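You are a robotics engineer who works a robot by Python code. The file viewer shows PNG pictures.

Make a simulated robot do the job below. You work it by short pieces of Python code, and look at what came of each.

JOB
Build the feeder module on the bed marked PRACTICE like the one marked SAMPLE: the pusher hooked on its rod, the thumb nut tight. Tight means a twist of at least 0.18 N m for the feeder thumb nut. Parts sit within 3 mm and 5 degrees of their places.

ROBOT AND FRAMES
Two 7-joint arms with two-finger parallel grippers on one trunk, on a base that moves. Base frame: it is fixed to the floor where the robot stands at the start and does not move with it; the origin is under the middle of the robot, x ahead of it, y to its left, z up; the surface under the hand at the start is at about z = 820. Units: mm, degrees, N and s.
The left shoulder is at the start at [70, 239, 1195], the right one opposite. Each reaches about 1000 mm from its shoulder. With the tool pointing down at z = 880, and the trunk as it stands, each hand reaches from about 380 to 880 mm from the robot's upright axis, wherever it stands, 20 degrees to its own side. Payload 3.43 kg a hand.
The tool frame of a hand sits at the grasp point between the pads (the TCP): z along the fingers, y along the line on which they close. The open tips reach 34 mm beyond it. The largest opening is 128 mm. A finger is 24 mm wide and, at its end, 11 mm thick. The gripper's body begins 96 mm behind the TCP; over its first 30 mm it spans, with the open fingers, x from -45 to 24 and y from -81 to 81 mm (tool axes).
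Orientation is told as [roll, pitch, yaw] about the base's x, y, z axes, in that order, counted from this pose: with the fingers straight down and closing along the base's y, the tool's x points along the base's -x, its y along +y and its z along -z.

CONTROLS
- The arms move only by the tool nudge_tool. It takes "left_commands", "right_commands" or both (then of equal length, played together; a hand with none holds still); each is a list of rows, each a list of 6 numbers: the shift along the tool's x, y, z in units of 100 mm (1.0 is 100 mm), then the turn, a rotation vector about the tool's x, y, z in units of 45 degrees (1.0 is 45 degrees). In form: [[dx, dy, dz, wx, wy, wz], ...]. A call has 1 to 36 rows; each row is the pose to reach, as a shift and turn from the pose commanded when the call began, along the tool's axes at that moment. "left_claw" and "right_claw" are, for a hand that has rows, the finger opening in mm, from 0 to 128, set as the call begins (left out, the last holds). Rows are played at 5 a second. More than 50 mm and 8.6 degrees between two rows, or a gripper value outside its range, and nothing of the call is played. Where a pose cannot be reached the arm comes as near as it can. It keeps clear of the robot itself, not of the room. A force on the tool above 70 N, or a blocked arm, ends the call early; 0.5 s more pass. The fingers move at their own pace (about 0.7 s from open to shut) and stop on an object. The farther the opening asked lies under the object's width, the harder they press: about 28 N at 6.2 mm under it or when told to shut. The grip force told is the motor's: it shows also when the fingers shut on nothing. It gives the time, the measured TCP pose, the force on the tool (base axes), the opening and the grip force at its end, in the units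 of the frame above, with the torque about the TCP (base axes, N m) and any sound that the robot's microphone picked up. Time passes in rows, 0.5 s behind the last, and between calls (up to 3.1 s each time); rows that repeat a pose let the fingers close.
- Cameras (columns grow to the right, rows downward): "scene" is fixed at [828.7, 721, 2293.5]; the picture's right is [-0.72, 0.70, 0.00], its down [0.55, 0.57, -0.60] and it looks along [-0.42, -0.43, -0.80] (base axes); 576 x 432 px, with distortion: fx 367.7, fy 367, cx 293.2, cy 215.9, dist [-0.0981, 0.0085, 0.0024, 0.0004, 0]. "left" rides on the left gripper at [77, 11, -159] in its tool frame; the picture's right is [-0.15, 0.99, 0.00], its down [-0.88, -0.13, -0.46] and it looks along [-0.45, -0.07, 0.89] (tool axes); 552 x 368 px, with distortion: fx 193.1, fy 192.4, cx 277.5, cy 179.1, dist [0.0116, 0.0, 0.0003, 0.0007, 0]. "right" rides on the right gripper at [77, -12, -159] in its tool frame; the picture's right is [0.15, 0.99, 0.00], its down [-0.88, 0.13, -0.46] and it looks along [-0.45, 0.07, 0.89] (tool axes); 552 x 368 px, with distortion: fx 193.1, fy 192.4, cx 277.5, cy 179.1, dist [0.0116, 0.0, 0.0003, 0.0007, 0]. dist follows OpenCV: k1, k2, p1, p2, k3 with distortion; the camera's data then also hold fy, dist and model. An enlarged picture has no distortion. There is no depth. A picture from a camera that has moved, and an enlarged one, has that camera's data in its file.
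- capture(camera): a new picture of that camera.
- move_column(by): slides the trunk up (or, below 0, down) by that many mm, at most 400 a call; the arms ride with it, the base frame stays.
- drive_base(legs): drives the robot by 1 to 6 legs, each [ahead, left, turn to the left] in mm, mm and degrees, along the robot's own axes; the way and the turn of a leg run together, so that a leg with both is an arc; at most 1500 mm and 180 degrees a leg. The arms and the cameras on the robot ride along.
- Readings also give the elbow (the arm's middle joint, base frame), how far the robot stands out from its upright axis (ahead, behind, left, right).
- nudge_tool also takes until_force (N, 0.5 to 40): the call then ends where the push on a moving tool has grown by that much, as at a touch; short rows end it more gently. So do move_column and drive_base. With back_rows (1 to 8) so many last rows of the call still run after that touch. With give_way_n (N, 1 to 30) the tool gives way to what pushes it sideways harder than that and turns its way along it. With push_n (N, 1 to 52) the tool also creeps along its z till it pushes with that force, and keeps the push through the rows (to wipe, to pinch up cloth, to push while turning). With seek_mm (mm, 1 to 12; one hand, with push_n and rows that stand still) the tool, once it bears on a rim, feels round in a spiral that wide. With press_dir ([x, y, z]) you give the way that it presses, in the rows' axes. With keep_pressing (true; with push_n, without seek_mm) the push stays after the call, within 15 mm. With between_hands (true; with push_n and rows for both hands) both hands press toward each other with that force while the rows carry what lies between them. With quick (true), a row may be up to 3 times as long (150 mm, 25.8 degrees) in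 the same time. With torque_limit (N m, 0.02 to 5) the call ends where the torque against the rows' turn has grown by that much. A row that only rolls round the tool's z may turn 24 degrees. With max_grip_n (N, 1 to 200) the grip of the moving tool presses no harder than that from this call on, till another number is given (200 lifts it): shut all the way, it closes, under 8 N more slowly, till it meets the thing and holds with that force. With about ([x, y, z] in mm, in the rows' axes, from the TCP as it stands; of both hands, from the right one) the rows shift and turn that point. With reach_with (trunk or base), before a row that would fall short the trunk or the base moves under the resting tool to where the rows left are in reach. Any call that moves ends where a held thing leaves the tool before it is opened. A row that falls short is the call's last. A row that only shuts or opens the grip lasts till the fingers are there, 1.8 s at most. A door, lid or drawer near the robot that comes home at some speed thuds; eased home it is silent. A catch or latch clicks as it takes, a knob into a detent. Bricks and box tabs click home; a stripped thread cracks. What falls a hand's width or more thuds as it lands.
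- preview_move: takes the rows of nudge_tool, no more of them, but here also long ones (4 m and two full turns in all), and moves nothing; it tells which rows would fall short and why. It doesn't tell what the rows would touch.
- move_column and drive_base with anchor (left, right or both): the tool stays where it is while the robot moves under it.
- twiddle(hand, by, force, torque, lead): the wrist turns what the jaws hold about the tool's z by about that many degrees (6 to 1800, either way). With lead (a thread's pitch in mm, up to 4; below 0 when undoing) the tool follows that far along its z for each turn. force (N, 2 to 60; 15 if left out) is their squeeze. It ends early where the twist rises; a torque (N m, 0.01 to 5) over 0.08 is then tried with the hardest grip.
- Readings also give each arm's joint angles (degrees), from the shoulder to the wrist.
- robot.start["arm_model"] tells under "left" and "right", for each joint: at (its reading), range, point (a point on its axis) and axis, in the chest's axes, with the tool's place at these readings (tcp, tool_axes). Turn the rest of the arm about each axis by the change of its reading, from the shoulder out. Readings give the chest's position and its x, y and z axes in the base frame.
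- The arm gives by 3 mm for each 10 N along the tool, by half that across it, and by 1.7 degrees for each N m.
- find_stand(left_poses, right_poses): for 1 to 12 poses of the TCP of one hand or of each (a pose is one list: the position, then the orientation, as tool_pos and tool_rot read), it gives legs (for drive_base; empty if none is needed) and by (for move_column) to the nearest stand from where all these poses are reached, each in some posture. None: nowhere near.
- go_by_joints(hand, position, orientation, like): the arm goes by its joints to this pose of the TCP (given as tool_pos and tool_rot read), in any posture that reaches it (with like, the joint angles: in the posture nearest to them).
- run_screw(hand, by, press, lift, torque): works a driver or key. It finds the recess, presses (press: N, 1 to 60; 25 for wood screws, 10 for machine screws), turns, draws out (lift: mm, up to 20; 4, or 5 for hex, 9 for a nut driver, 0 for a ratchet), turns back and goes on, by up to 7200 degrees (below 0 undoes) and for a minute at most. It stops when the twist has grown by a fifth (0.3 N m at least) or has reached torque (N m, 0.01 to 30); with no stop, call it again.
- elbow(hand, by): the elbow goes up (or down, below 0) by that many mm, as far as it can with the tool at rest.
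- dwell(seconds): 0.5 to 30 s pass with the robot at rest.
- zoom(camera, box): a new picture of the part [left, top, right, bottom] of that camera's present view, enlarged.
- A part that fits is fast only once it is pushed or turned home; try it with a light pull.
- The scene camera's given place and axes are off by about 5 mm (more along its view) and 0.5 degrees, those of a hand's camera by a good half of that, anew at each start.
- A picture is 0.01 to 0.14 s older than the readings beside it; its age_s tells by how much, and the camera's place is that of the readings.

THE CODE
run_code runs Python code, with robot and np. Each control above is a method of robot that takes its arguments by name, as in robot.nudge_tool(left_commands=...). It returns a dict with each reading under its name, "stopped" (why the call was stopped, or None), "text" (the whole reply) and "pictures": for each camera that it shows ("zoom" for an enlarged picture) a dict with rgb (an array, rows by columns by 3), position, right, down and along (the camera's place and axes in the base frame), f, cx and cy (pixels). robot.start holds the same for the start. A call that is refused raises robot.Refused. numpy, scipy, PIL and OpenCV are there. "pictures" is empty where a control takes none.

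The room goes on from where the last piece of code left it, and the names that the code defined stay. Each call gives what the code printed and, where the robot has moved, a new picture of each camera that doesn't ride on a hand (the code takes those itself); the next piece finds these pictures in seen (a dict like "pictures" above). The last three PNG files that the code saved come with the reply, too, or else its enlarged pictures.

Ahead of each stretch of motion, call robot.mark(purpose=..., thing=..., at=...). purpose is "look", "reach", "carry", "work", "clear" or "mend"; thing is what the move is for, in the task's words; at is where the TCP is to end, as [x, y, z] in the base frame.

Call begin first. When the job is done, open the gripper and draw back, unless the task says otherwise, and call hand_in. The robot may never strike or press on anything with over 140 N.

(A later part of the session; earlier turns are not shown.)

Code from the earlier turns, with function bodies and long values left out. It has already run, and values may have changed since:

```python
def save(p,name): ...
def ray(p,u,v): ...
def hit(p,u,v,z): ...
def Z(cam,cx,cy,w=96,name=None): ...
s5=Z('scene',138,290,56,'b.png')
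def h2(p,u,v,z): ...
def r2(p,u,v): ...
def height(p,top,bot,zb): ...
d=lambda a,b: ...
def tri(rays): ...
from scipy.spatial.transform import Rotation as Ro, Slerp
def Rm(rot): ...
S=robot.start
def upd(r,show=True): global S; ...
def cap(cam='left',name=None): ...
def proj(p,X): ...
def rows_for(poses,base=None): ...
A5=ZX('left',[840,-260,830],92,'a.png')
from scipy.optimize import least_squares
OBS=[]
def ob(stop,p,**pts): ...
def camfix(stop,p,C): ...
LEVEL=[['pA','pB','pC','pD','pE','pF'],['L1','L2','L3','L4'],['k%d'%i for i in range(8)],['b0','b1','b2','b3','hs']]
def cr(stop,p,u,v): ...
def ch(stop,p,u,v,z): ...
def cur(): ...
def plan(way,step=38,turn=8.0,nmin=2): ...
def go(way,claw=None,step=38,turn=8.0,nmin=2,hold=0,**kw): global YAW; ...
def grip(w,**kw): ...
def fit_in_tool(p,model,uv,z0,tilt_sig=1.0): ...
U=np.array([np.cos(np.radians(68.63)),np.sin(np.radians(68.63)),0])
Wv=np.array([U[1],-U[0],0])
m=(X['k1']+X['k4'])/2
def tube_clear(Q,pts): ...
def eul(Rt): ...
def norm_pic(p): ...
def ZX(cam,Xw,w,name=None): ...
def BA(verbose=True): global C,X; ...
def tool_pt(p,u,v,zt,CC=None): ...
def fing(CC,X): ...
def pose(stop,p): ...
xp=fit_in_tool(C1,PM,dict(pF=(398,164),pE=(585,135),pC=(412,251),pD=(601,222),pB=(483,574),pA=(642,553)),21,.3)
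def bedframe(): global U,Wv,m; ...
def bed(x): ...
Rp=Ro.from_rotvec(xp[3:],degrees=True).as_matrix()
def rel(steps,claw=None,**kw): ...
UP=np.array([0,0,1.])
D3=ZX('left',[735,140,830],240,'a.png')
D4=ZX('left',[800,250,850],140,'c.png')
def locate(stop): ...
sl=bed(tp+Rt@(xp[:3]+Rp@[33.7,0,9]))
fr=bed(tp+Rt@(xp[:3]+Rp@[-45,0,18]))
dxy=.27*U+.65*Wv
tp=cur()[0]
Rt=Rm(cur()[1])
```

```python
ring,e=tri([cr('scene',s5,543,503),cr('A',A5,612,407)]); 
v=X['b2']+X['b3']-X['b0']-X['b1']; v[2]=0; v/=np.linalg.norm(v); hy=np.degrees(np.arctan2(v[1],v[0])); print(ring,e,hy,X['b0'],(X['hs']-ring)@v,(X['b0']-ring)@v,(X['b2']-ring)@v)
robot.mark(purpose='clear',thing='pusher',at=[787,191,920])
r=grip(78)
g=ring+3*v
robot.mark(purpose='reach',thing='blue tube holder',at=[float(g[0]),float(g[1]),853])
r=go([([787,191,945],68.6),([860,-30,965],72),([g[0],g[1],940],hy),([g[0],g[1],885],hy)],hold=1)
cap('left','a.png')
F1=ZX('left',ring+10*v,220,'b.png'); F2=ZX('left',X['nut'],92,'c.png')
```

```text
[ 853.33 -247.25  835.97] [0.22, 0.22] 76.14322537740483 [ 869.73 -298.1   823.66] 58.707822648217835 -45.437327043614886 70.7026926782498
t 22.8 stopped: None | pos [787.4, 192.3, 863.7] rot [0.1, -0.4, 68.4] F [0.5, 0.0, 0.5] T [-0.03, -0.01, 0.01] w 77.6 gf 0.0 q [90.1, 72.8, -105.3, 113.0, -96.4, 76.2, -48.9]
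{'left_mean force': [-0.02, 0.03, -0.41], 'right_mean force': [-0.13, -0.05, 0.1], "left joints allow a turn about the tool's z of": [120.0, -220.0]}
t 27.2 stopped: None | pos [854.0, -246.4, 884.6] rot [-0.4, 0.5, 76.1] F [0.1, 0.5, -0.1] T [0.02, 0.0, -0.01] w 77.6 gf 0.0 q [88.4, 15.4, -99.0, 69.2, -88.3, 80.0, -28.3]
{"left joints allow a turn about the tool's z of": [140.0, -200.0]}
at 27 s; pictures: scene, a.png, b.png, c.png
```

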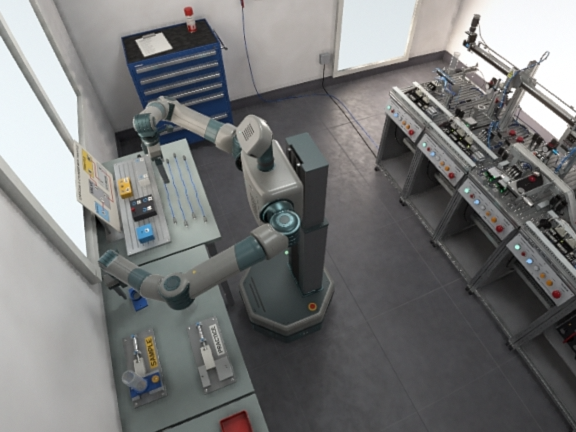

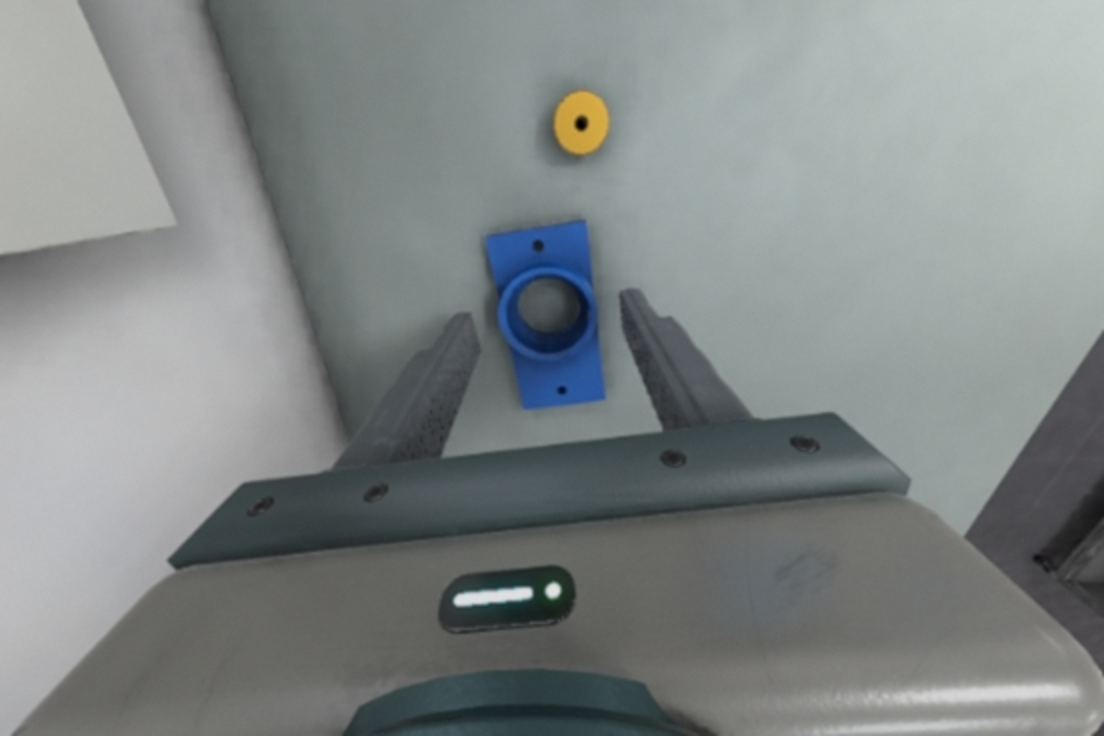

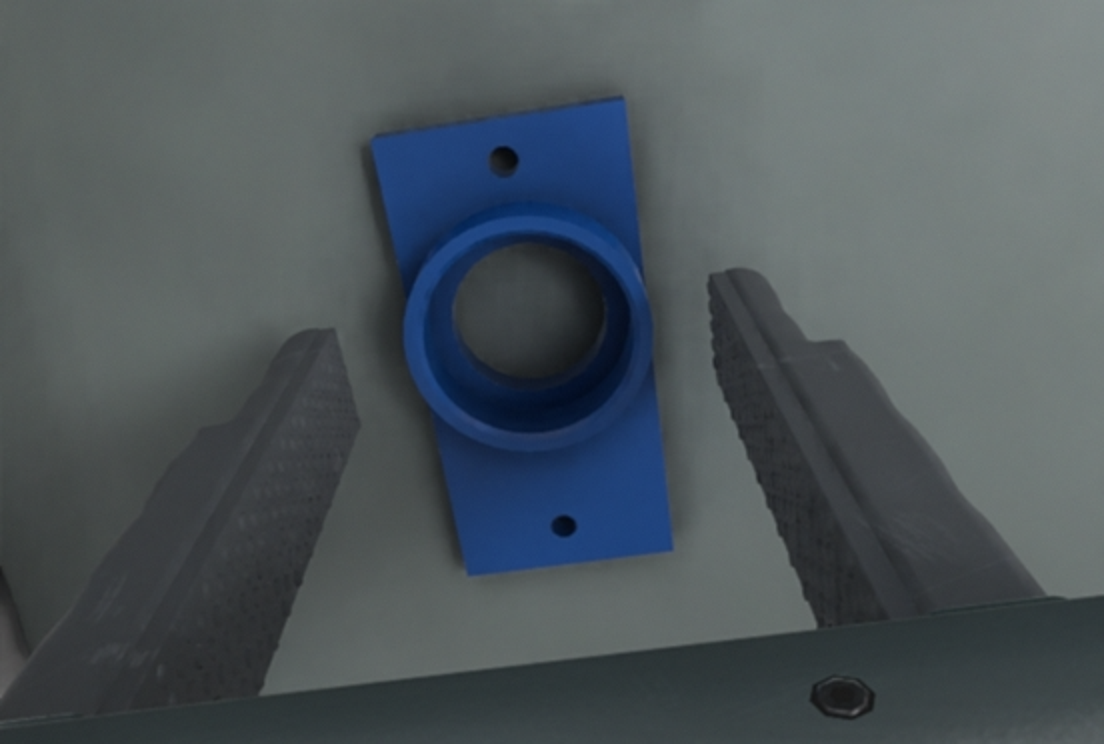

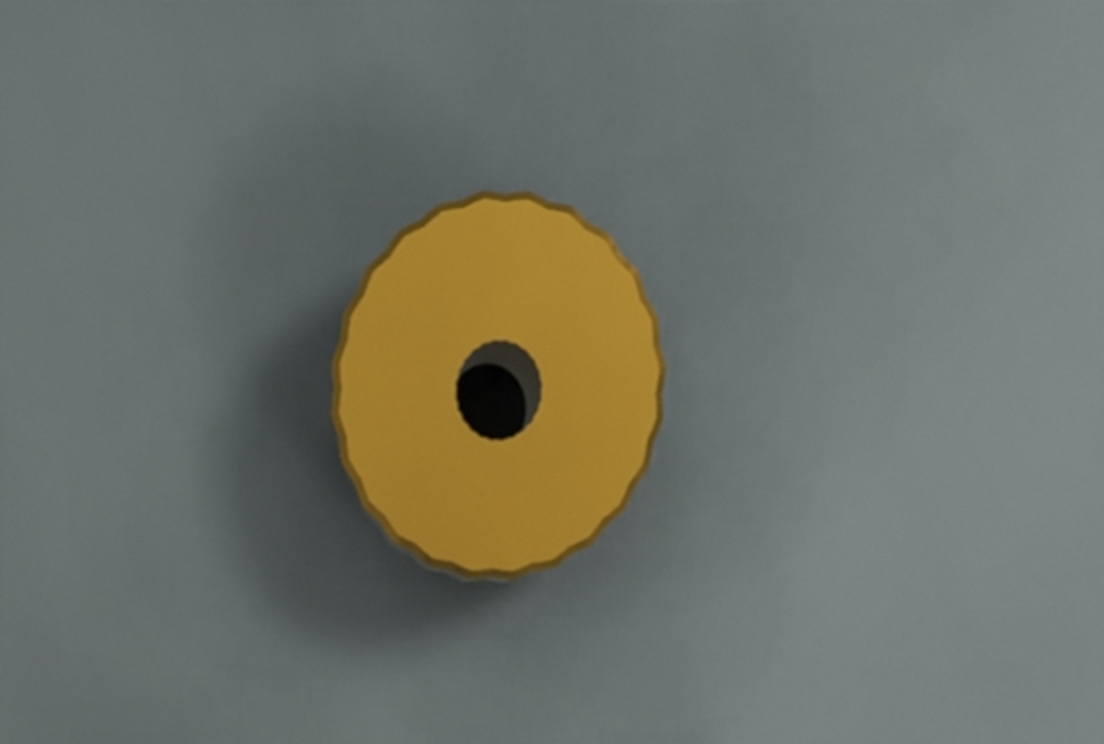

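```python
ob('F',F1,b0=(371,143),b1=(624,101),b2=(673,550),b3=(467,576),hs=(564,526),hp=(503,161)); ob('F',F2,nut=(499,390)); ob('A',A5,hp=(456,414))
LEVEL[3].append('hp')
BA(['b0','b1','b2','b3','hs','hp','nut','stud','pin','k1','L1']); bedframe()
def circ(stop,p,uvs,z):
    P=np.array([ch(stop,p,*uv,z) for uv in uvs])[:,:2]
    so=least_squares(lambda x:np.linalg.norm(P-x[:2],axis=1)-x[2],np.r_[P.mean(0),10]); return so.x
print('ring out',circ('F',F1,[(403,335),(654,322),(530,216),(535,451)],836),'in',circ('F',F1,[(425,335),(631,322),(528,240),(535,434)],835))
print('holes',circ('F',F1,[(488,161),(519,161),(503,145),(503,177)],823.6),circ('F',F1,[(551,526),(577,526),(564,515),(564,537)],823.6))
print('nut',circ('F',F2,[(331,400),(665,372),(505,191),(492,578)],X['nut'][2]),circ('F',F2,[(456,392),(542,388),(500,340),(498,440)],X['nut'][2]))
tp,Rt=pose('F',F1); print(tp,eul(Rt))
v=X['hs']-X['hp']; print('hole dist',np.linalg.norm(v), np.linalg.norm((X['stud']-X['pin'])[:2])); v[2]=0; v/=np.linalg.norm(v); hy=np.degrees(np.arctan2(v[1],v[0])); print(hy)
org=X['hp']+37*v; Rh=Rm([0,0,hy]); HM={k:(Rh.T@(X[k]-org))[:2] for k in ['b0','b1','b2','b3','hs','hp']}; print(org,HM)
ZX('scene',[790,200,840],60,'a.png'); F3=ZX('left',org,110,'b.png')
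```

```text
cost 32.84462625481506 345 max 1.7946107452418225
mount [-1.02  2.94 -1.26 -0.36  0.06 -0.03] [0.49 0.35 1.39 0.08 0.1  0.08]
A [ 0.15 -0.32 -0.74 -0.04  0.02 -0.02] 
B [ 0.41  0.05 -0.08 -0.01 -0.02 -0.03] 
C [-0.38  0.45  0.45 -0.01  0.04  0.  ] 
D [ 0.32  0.27  0.29  0.03 -0.    0.06] 
F [-0.43 -0.44  0.14  0.02  0.03  0.01] 
L0 [-0.47 -0.02 -0.04 -0.02  0.01 -0.08] 
scene [-5.09 -0.96 -2.99 -0.06 -0.51 -0.22] 
b0 [ 870.32 -297.09  824.25] [0.51 0.48 1.59]
b1 [ 815.88 -283.99  824.24] [0.47 0.45 1.59]
b2 [ 843.44 -171.47  824.23] [0.42 0.4  1.59]
b3 [ 897.85 -184.89  824.23] [0.47 0.43 1.59]
hs [ 867.76 -189.66  824.24] [0.45 0.41 1.59]
hp [ 845.18 -282.23  824.24] [0.49 0.46 1.59]
nut [ 803.08 -326.99  834.65] [0.51 0.51 1.65]
stud [756.97 273.38 870.12] [0.49 0.6  1.51]
pin [845.69 239.01 860.83] [0.52 0.57 1.53]
k1 [814.7  208.87 845.63] [0.48 0.52 1.5 ]
L1 [680.79  99.35 825.41] [0.35 0.39 1.5 ]
bed yaw 68.70216933813575
ring out [ 854.23 -245.24   28.48] in [ 854.55 -244.6    23.65]
holes [ 845.11 -282.1     3.46] [ 867.82 -189.29    3.43]
nut [ 803.05 -327.05   12.9 ] [ 802.95 -327.03    3.33]
[ 853.12 -246.55  884.28] [-0.34  0.49 76.09]
hole dist 95.27730452944868 95.13864474142738
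76.29621586044726
[ 853.95 -246.28  824.24] {'b0': array([ 45.49, -27.94]), 'b1': array([45.66, 28.05]), 'b2': array([-70.19,  27.93]), 'b3': array([-70.05, -28.11]), 'hs': array([-58.28,  -0.  ]), 'hp': array([37., -0.])}
at 27 s; pictures: a.png, b.png
```

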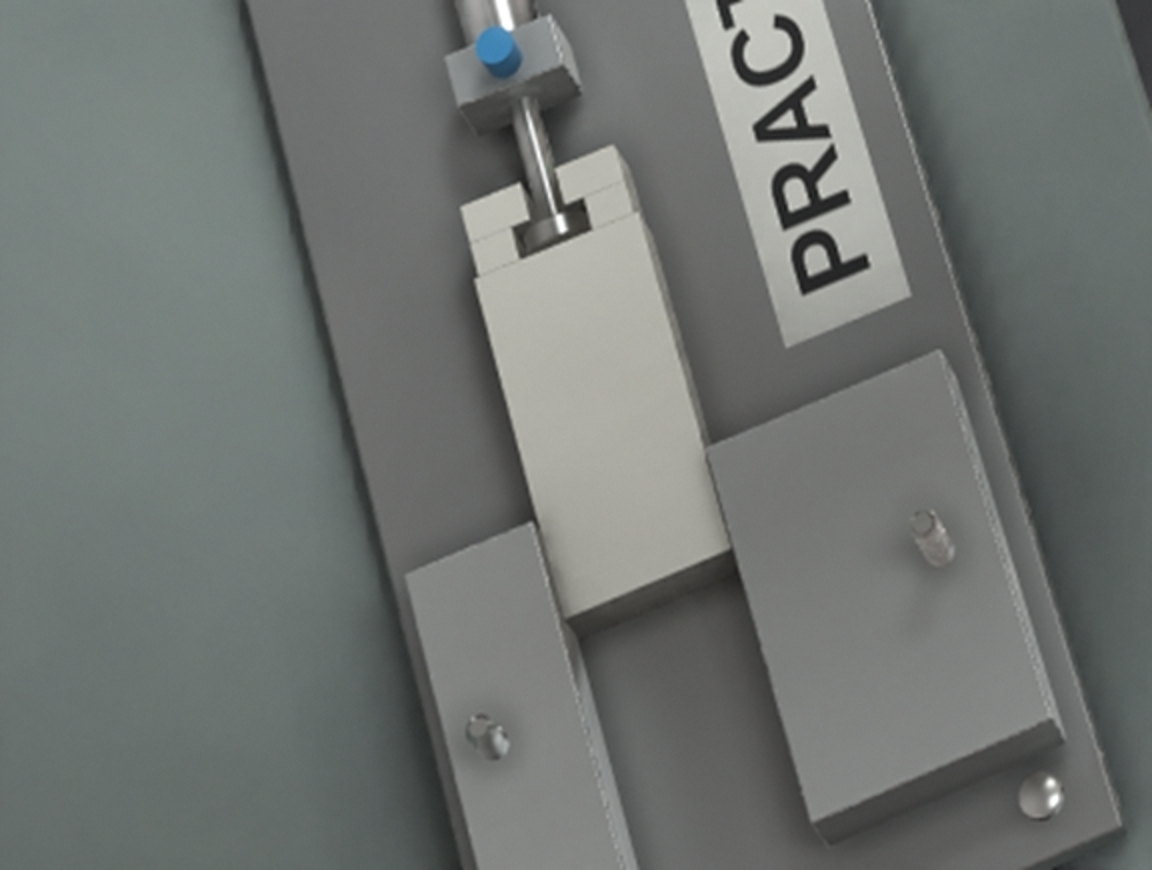

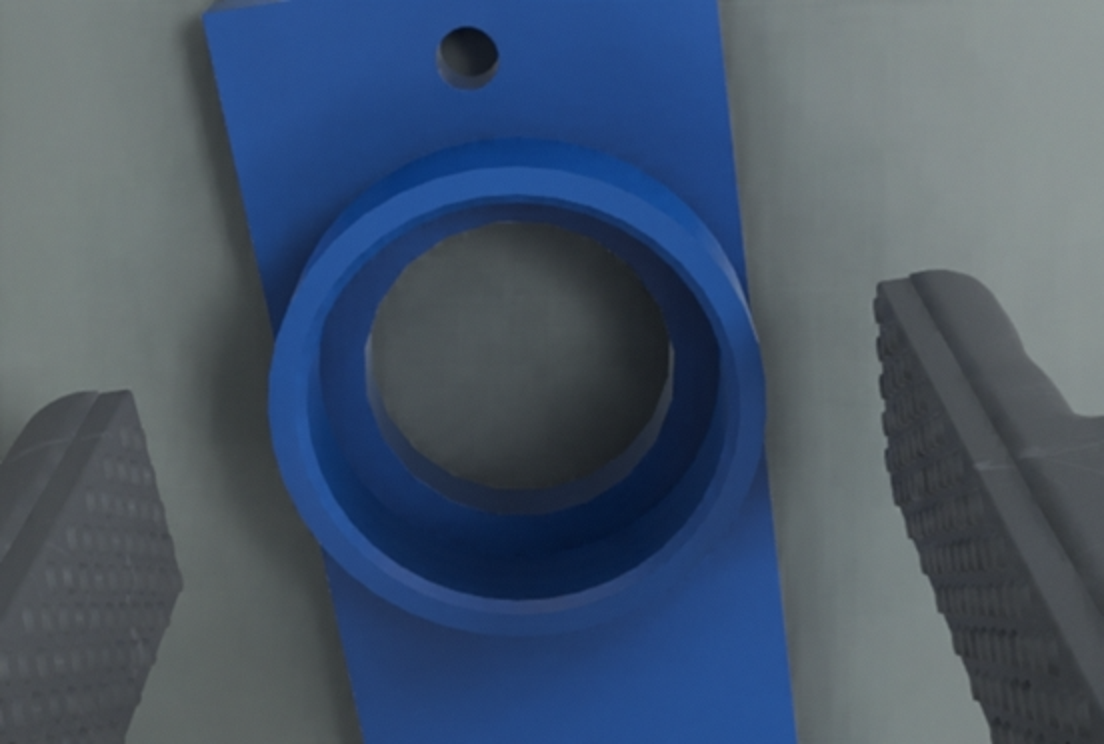

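```python
g=org+3*v; g[2]=853; dp=g-tp; dr=Ro.from_matrix(Rm([0,0,hy])@Rt.T).as_rotvec(degrees=True); print(dp,dr)
r=rel([(np.r_[dp[:2]*min(1,2*s),dp[2]*s],dr*min(1,2*s)) for s in [.2,.45,.7,.9,1]],until_force=6)
if not r['stopped']: r=grip(0)
tp=cur()[0];Rt=Rm(cur()[1]); G2=ZX('left',tp+Rt@[-5,0,28],200,'a.png')
```

```text
[  1.54   3.19 -31.28] [0.56 0.21 0.21]
t 29.0 stopped: None | pos [855.7, -242.5, 853.6] rot [0.4, 0.1, 76.2] F [-0.7, -0.3, 0.4] T [0.0, 0.01, -0.01] w 77.6 gf 0.1 q [86.0, 14.9, -99.7, 67.3, -89.3, 78.5, -29.6]
{"left joints allow a turn about the tool's z of": [140.0, -200.0]}
t 29.9 stopped: None | pos [855.2, -242.7, 853.5] rot [0.4, 0.1, 76.2] F [0.6, 0.8, 1.4] T [-0.01, -0.06, 0.02] w 55.5 gf 28.2 q [86.0, 14.9, -99.7, 67.3, -89.3, 78.5, -29.4]
{'left_mean force': [0.21, 0.49, 0.15], 'right_mean force': [0.08, 0.05, -0.22], "left joints allow a turn about the tool's z of": [140.0, -200.0]}
at 30 s; pictures: scene, a.png
```

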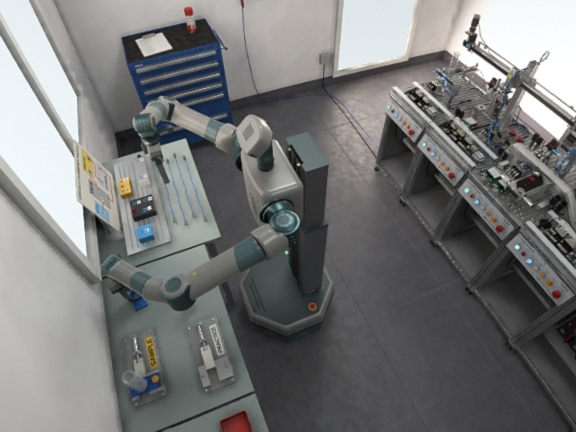

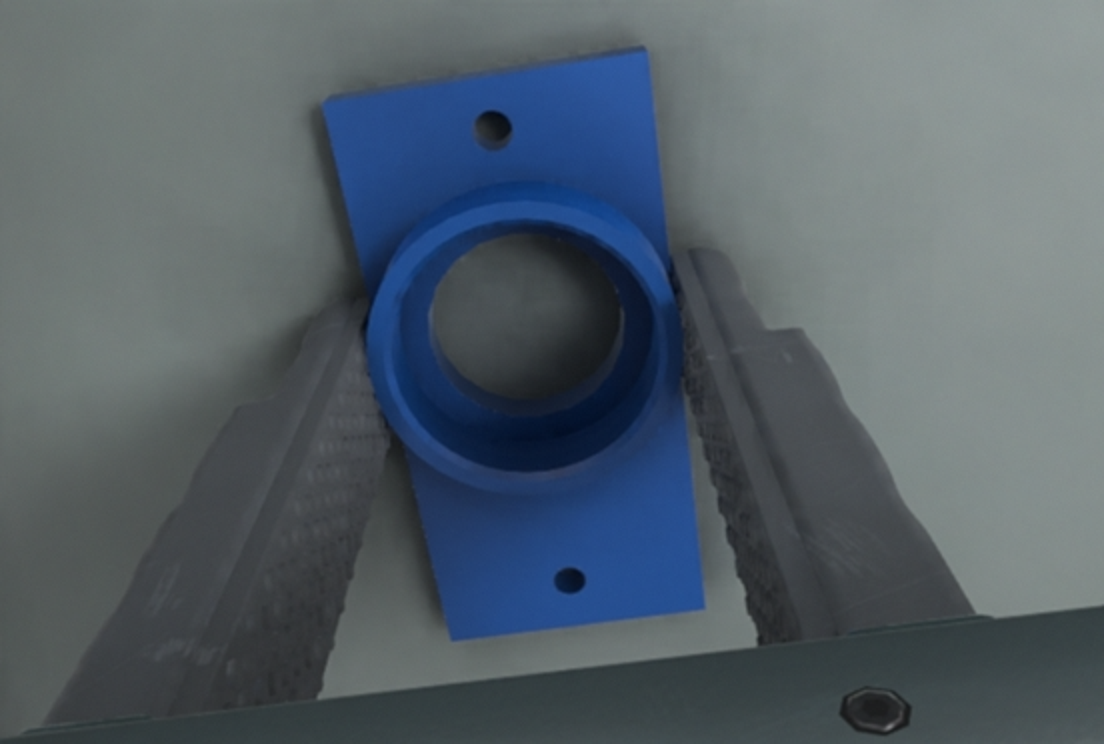

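```python
xh=fit_in_tool(G2,HM,dict(b0=(322,103),b1=(647,51),b2=(705,609),b3=(451,641),hs=(570,580),hp=(493,130)),29,.5)
Rh=Ro.from_rotvec(xh[3:],degrees=True).as_matrix()
hs_t=xh[:3]+Rh@np.r_[HM['hs'],8]; hp_t=xh[:3]+Rh@np.r_[HM['hp'],8]
vv=X['stud']-X['pin']; py=np.degrees(np.arctan2(vv[1],vv[0])); Rg=Rm([0,0,py])@Rh.T
tg=X['stud']-Rg@hs_t+7*UP; print(py,eul(Rg),tg)
way=[([855,-243,945],78),([890,-20,975],115),([tg[0]+5,tg[1]-5,965],py),(tg,eul(Rg))]
c=tube_clear(plan(way,step=5),[(a,b,37) for a,b in [(49,28),(49,-28),(-67,28),(-67,-28),(12,55),(12,-55)]]); print(c); assert c>30
robot.mark(purpose='carry',thing='blue tube holder',at=[float(tg[0]),float(tg[1]),883])
r=go(way,hold=1)
cap('left','a.png')
tp=cur()[0];Rt=Rm(cur()[1]); H1=ZX('left',tp+Rt@[0,0,28],220,'b.png'); H2=ZX('scene',[790,260,860],56,'c.png')
```

```text
in tool [3.79, -0.23, 28.67, 0.13, -0.11, -0.23] cost 2.83
158.8262053371137 [  0.13   0.11 158.6 ] [807.67 253.58 913.79]
100.26345572304248
t 34.9 stopped: None | pos [805.5, 253.2, 916.1] rot [0.1, 0.4, 158.4] F [0.6, -0.1, -1.6] T [-0.01, 0.0, 0.01] w 55.5 gf 27.8 q [97.6, 79.3, -105.0, 109.2, -91.3, 81.9, 30.0]
{"left joints allow a turn about the tool's z of": [200.0, -140.0]}
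at 35 s; pictures: scene, a.png, b.png, c.png
```

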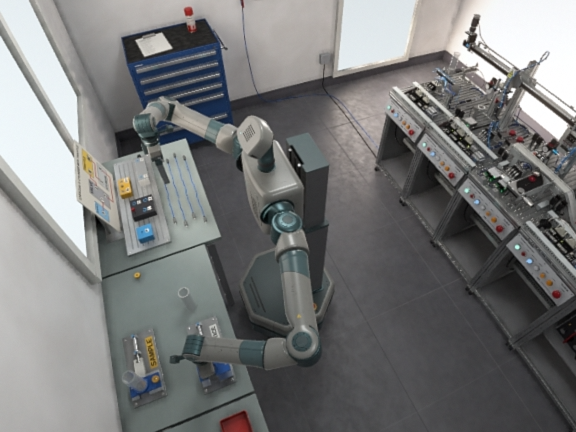

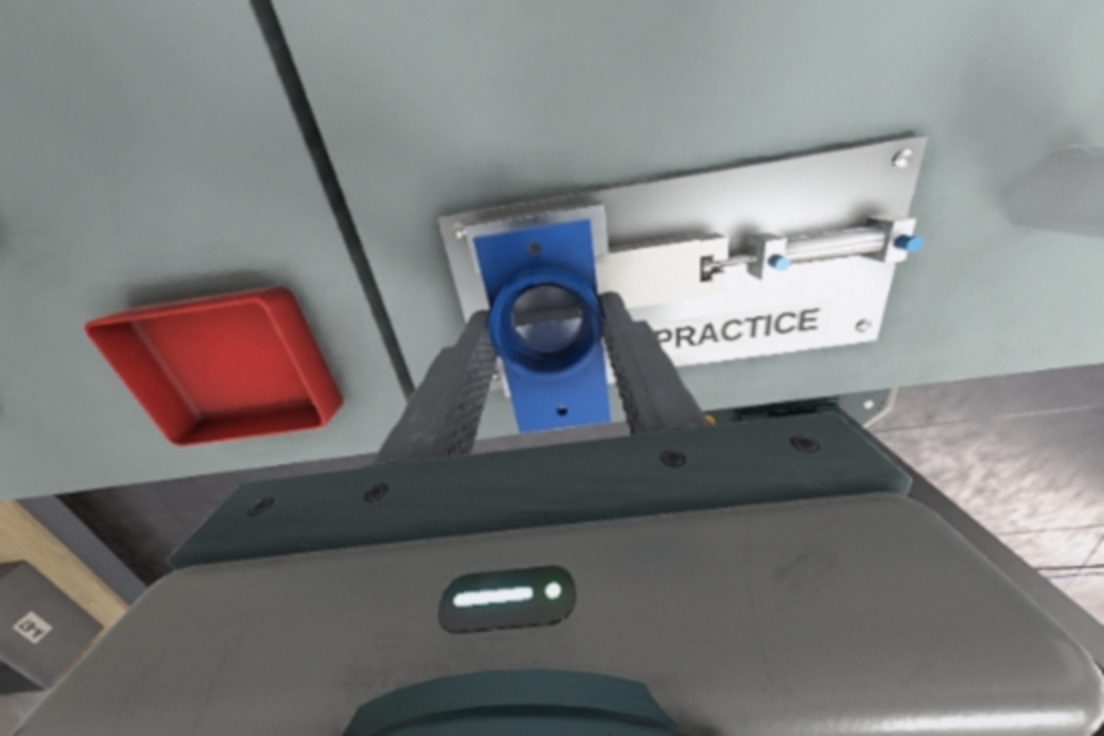

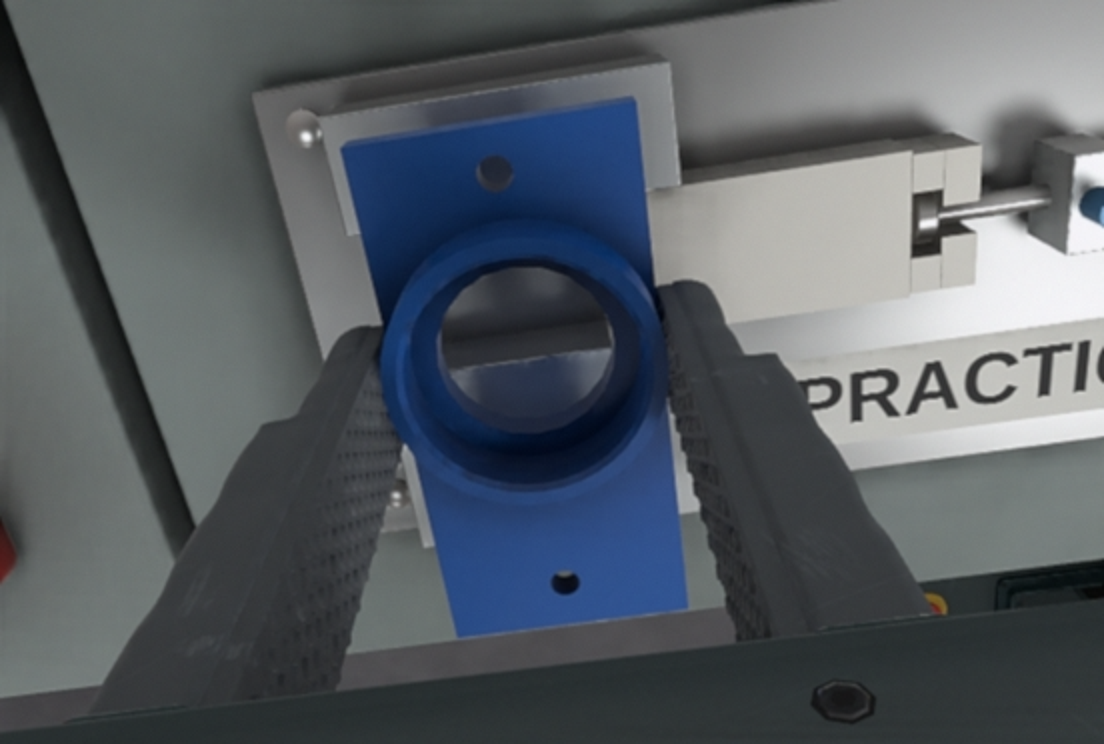

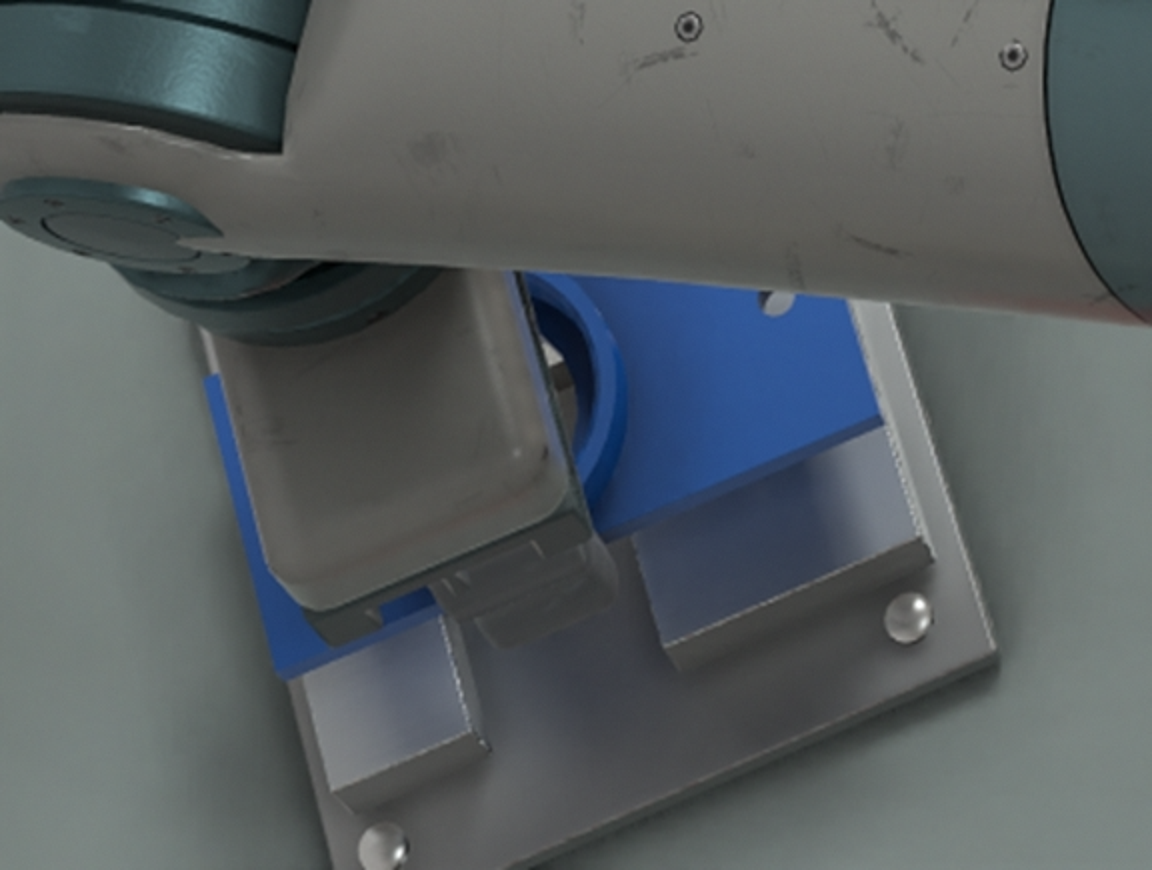

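```python
H3=ZX('left',m+40*U+35*Wv,100,'a.png'); H4=ZX('left',[720,110,835],100,'b.png'); H5=ZX('left',m+40*U-75*Wv,100,'c.png')
```

```text
at 35 s; pictures: a.png, b.png, c.png
```

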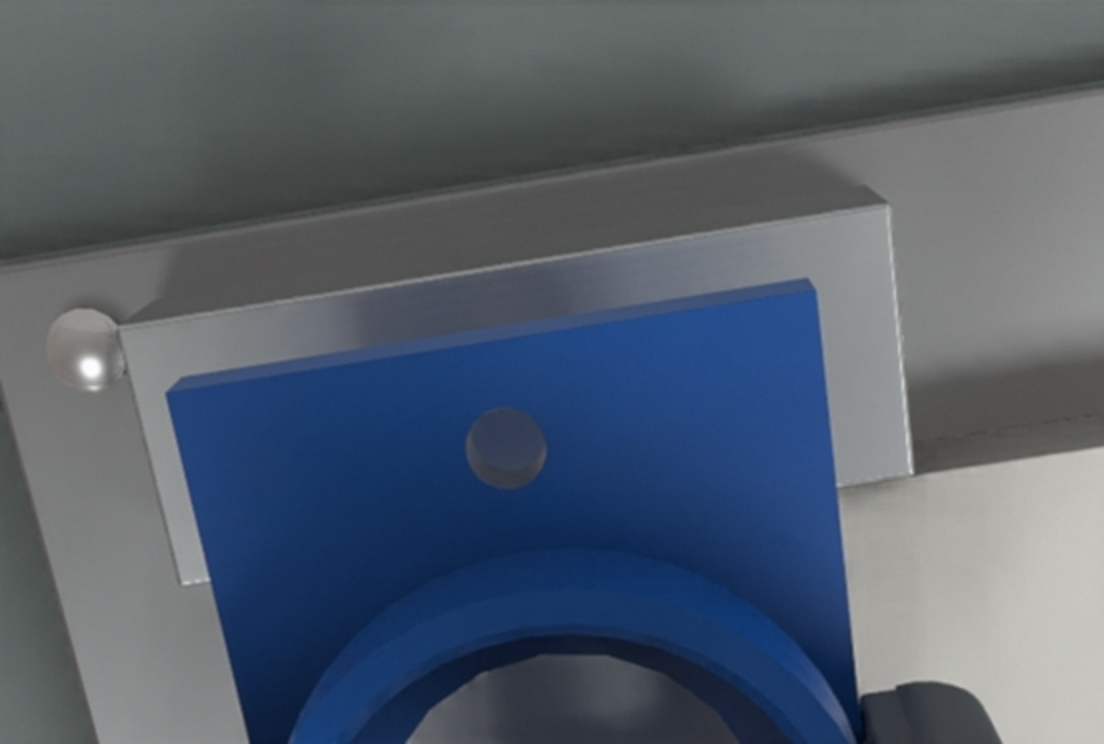

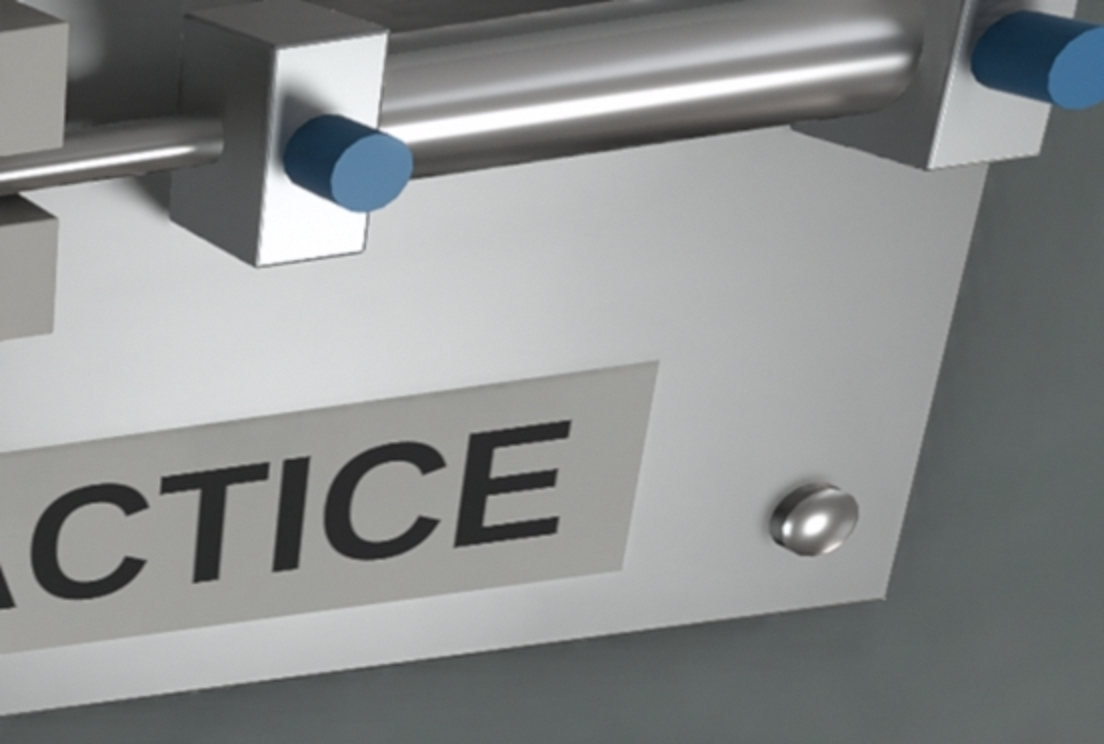

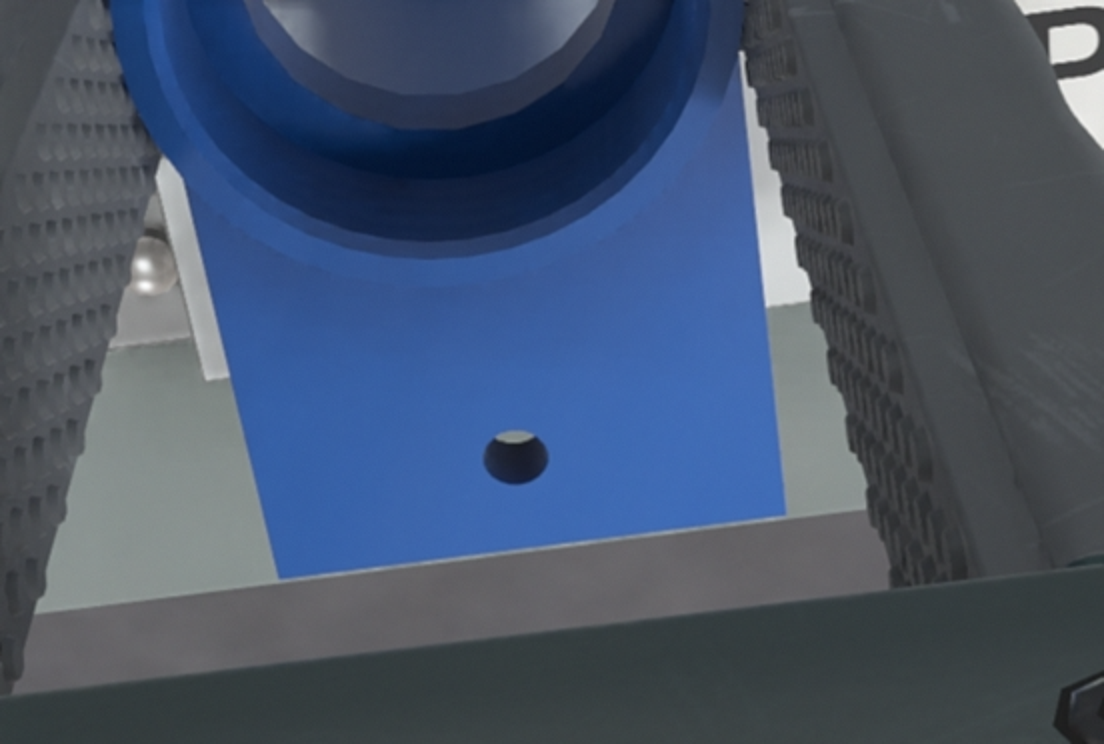

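```python
ob('H',H3,k0=(889,203),k1=(914,474),k2=(179,585),k3=(118,325)); ob('H',H4,L1=(622,570),L2=(660,360),port=(372,171)); ob('H',H5,k6=(204,380))
BA(False); bedframe()
for k in ['k%d'%i for i in range(8)]+['stud','pin']: print(k,bed(X[k]))
def fit_multi(obs,model,z0,tilt_sig=.5):
    D=[]
    for p,uv in obs:
        o,Rc=camfix('none',p,C); Rt=Rm(p['tr']); o=Rt.T@(o-p['tp'])
        D+=[(k,Rt.T@Rc@r2(p,*v)[1]) for k,v in uv.items()]
    def res(x):
        Rr=Ro.from_rotvec(x[3:],degrees=True).as_matrix()
        return np.r_[np.concatenate([np.cross(x[:3]+Rr@np.r_[model[k],0][:3]-o,dd) for k,dd in D])/.15,x[3:5]/tilt_sig]
    so=least_squares(res,[0,0,z0,0,0,0]); print('in tool',so.x,'cost',round(so.cost,2)); return so.x
v=X['hs']-X['hp']; v[2]=0; v/=np.linalg.norm(v); org=X['hp']+37*v; Rh=Rm([0,0,np.degrees(np.arctan2(v[1],v[0]))]); HM={k:(Rh.T@(X[k]-org))[:2] for k in HM}
xh=fit_multi([(H3,dict(b0=(166,394),b1=(816,292),hp=(506,448))),(H5,dict(b2=(786,515),b3=(278,579),hs=(516,458)))],HM,29)
Rh=Ro.from_rotvec(xh[3:],degrees=True).as_matrix()
tp,Rt=pose('H',H1); print(tp,eul(Rt),eul(Rt@Rh))
for k in HM: print(k,bed(tp+Rt@(xh[:3]+Rh@np.r_[HM[k],8])))
```

```text
cost 40.63748882212287 375 max 1.7744195633420068
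mount [-0.76  2.81 -1.39 -0.38  0.02 -0.06] [0.43 0.33 1.35 0.07 0.09 0.08]
A [ 0.17 -0.45 -0.73 -0.03  0.02 -0.05] 
B [ 0.29  0.04  0.07  0.01 -0.02 -0.05] 
C [-0.46  0.35  0.63  0.    0.04 -0.02] 
D [0.25 0.17 0.43 0.04 0.   0.03] 
F [-0.45 -0.29  0.24  0.03  0.03 -0.01] 
H [ 0.28  0.23 -0.53 -0.01  0.    0.14] 
L0 [-0.34 -0.3  -0.09 -0.03  0.02 -0.1 ] 
scene [-6.4  -2.69 -2.47 -0.01 -0.55 -0.22] 
bed yaw 68.67901733856111
k0 [  0.02  45.79 846.29]
k1 [ -0.05  18.8  846.29]
k2 [ 79.47  18.84 846.28]
k3 [ 79.53  45.61 846.28]
k4 [  0.05 -18.8  846.29]
k5 [  0.28 -69.74 846.28]
k6 [ 79.46 -69.7  846.28]
k7 [ 79.61 -18.69 846.29]
stud [ 39.12 -58.27 870.72]
pin [ 39.37  36.79 861.45]
in tool [ 3.89 -0.19 28.11  0.11 -0.07 -0.22] cost 1.7
[805.76 253.81 915.15] [  0.1    0.36 158.51] [ -0.01   0.29 158.73]
b0 [ 67.11  43.85 879.31]
b1 [ 11.15  44.06 879.3 ]
b2 [ 11.18 -71.72 878.71]
b3 [ 67.2  -71.62 878.72]
hs [ 39.11 -59.84 878.78]
hp [ 39.18  35.39 879.26]
at 35 s; pictures: none, as the robot has not moved
```

```python
def holder_err(tp,Rt):
    Rg=Rm([0,0,np.degrees(np.arctan2(U[1],U[0]))+90])@Rh.T
    mid_t=xh[:3]+Rh@np.r_[(HM['hs']+HM['hp'])/2,8]
    goal=m+39.55*U+((bed(X['stud'])+bed(X['pin']))[1]/2)*Wv
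    dp=goal-Rg@mid_t-tp; dr=Ro.from_matrix(Rg@Rt.T).as_rotvec(degrees=True); print('dp',dp,'dr',dr); dp[2]=0
    return dp,dr
dp,dr=holder_err(tp,Rt)
r=rel([(dp*.7-2*UP,dr*.7),(dp-4.5*UP,dr),(dp-6*UP,dr)])
I3=ZX('left',m+40*U+35*Wv,100,'a.png'); I4=ZX('left',[720,110,835],100,'b.png'); I5=ZX('left',m+40*U-75*Wv,100,'c.png')
```

```text
dp [  1.7   -0.23 -32.76] dr [ 0.1   0.27 -0.05]
t 35.9 stopped: None | pos [808.5, 253.1, 908.8] rot [0.0, -0.1, 158.4] F [-0.4, -0.4, -1.8] T [0.06, -0.04, -0.02] w 55.5 gf 27.8 q [96.9, 78.7, -105.2, 108.4, -91.5, 81.5, 29.8]
{"left joints allow a turn about the tool's z of": [200.0, -140.0]}
at 36 s; pictures: scene, a.png, b.png, c.png
```

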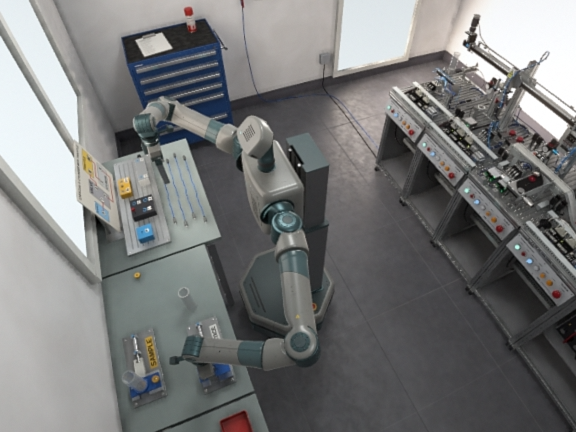

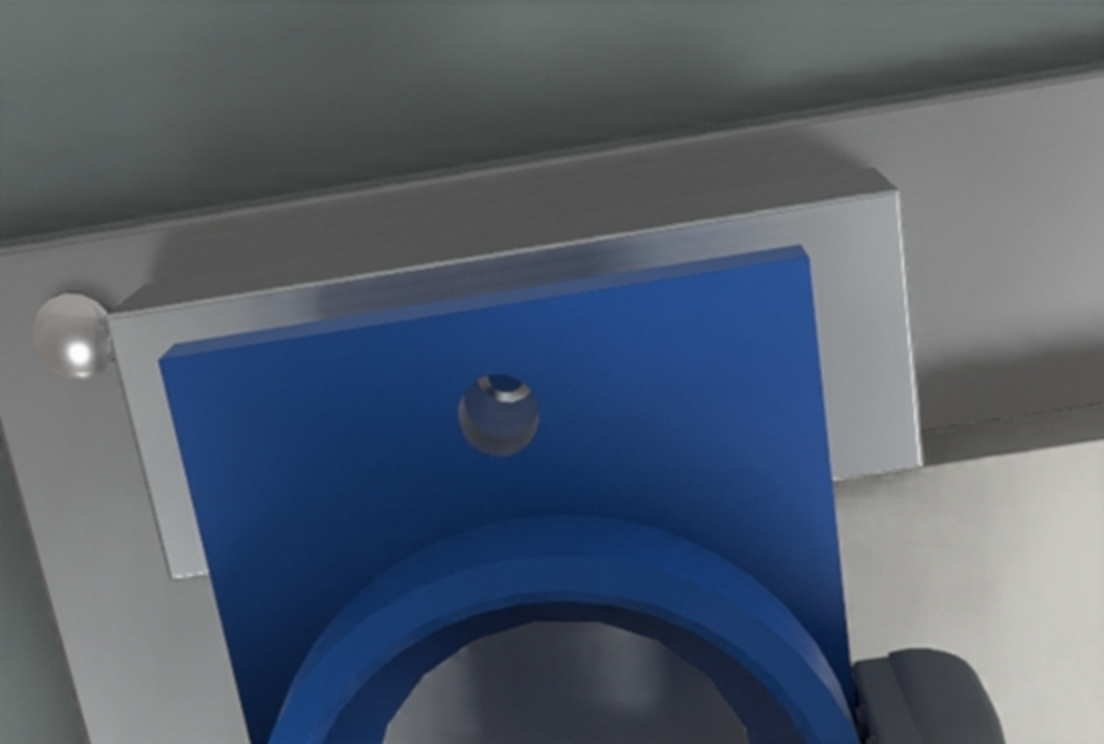

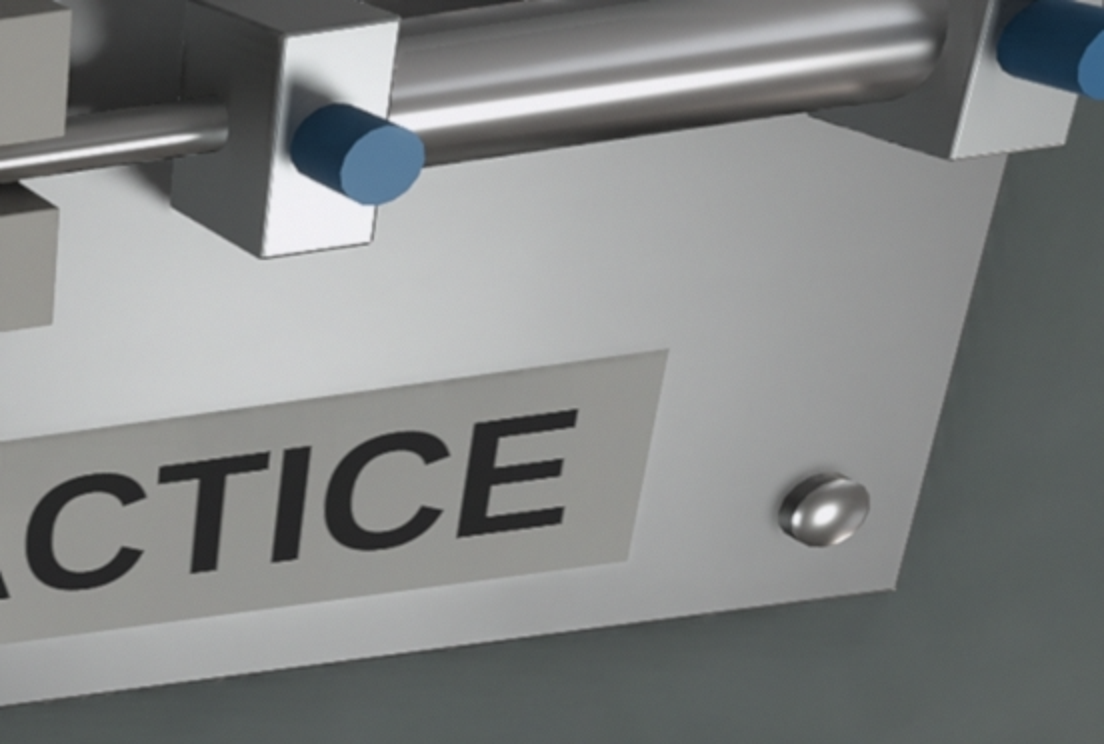

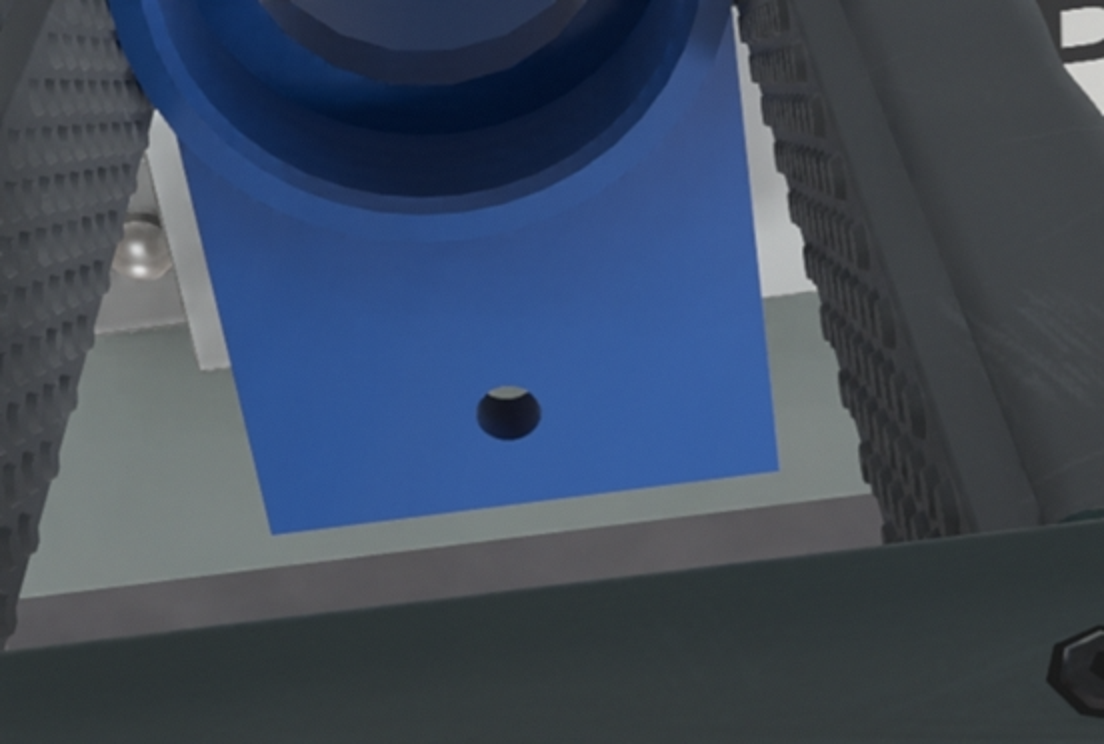

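```python
ob('I',I3,k0=(898,189),k1=(922,466),k2=(171,579),k3=(109,314)); ob('I',I4,L1=(628,560),L2=(669,348),port=(383,164)); ob('I',I5,k6=(200,370))
tp,Rt=locate('I')
for k in ('hs','hp'): print(k,bed(tp+Rt@(xh[:3]+Rh@np.r_[HM[k],8])))
print('pin seen',bed(ch('I',I3,503,369,X['pin'][2])))
dp,dr=holder_err(tp,Rt)
if np.linalg.norm(dp)<1.5:
    r=rel([(dp-z*UP,0) for z in [.3,1,2,3.5,5.5,8,10,11.5,13,15,18,21,24,26,27.5,29,30,31]],until_force=5)
    tp=cur()[0];Rt=Rm(cur()[1]); J1=ZX('left',tp+Rt@[-5,0,28],200,'a.png'); ZX('scene',[790,260,860],56,'b.png')
```

```text
I corr [-0.51  0.59 -0.2   0.03 -0.01  0.09] cost 4.5 tool [807.71 253.77 908.41] [  0.01  -0.14 158.51]
hs [ 39.83 -58.31 872.51]
hp [ 39.92  36.92 872.16]
pin seen [ 40.16  37.36 861.45]
dp [ -0.26  -0.19 -26.02] dr [-0.16 -0.16 -0.05]
t 39.9 stopped: stopped in row 17 (left hand): the force on the tool changed by as much as was asked; the commanded pose now lies on the row's line, as far along as the tool got | pos [809.2, 253.8, 882.6] rot [0.0, 0.0, 158.4] F [0.6, 1.1, -1.0] T [0.0, -0.04, 0.03] w 55.5 gf 28.2 q [93.9, 78.2, -105.8, 108.0, -93.1, 78.2, 30.1]
{"left joints allow a turn about the tool's z of": [200.0, -140.0], 'stopped in row 17 (left hand)': "the force on the tool changed by as much as was asked; the commanded pose now lies on the row's line, as far along as the tool got"}
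at 40 s; pictures: scene, a.png, b.png
```

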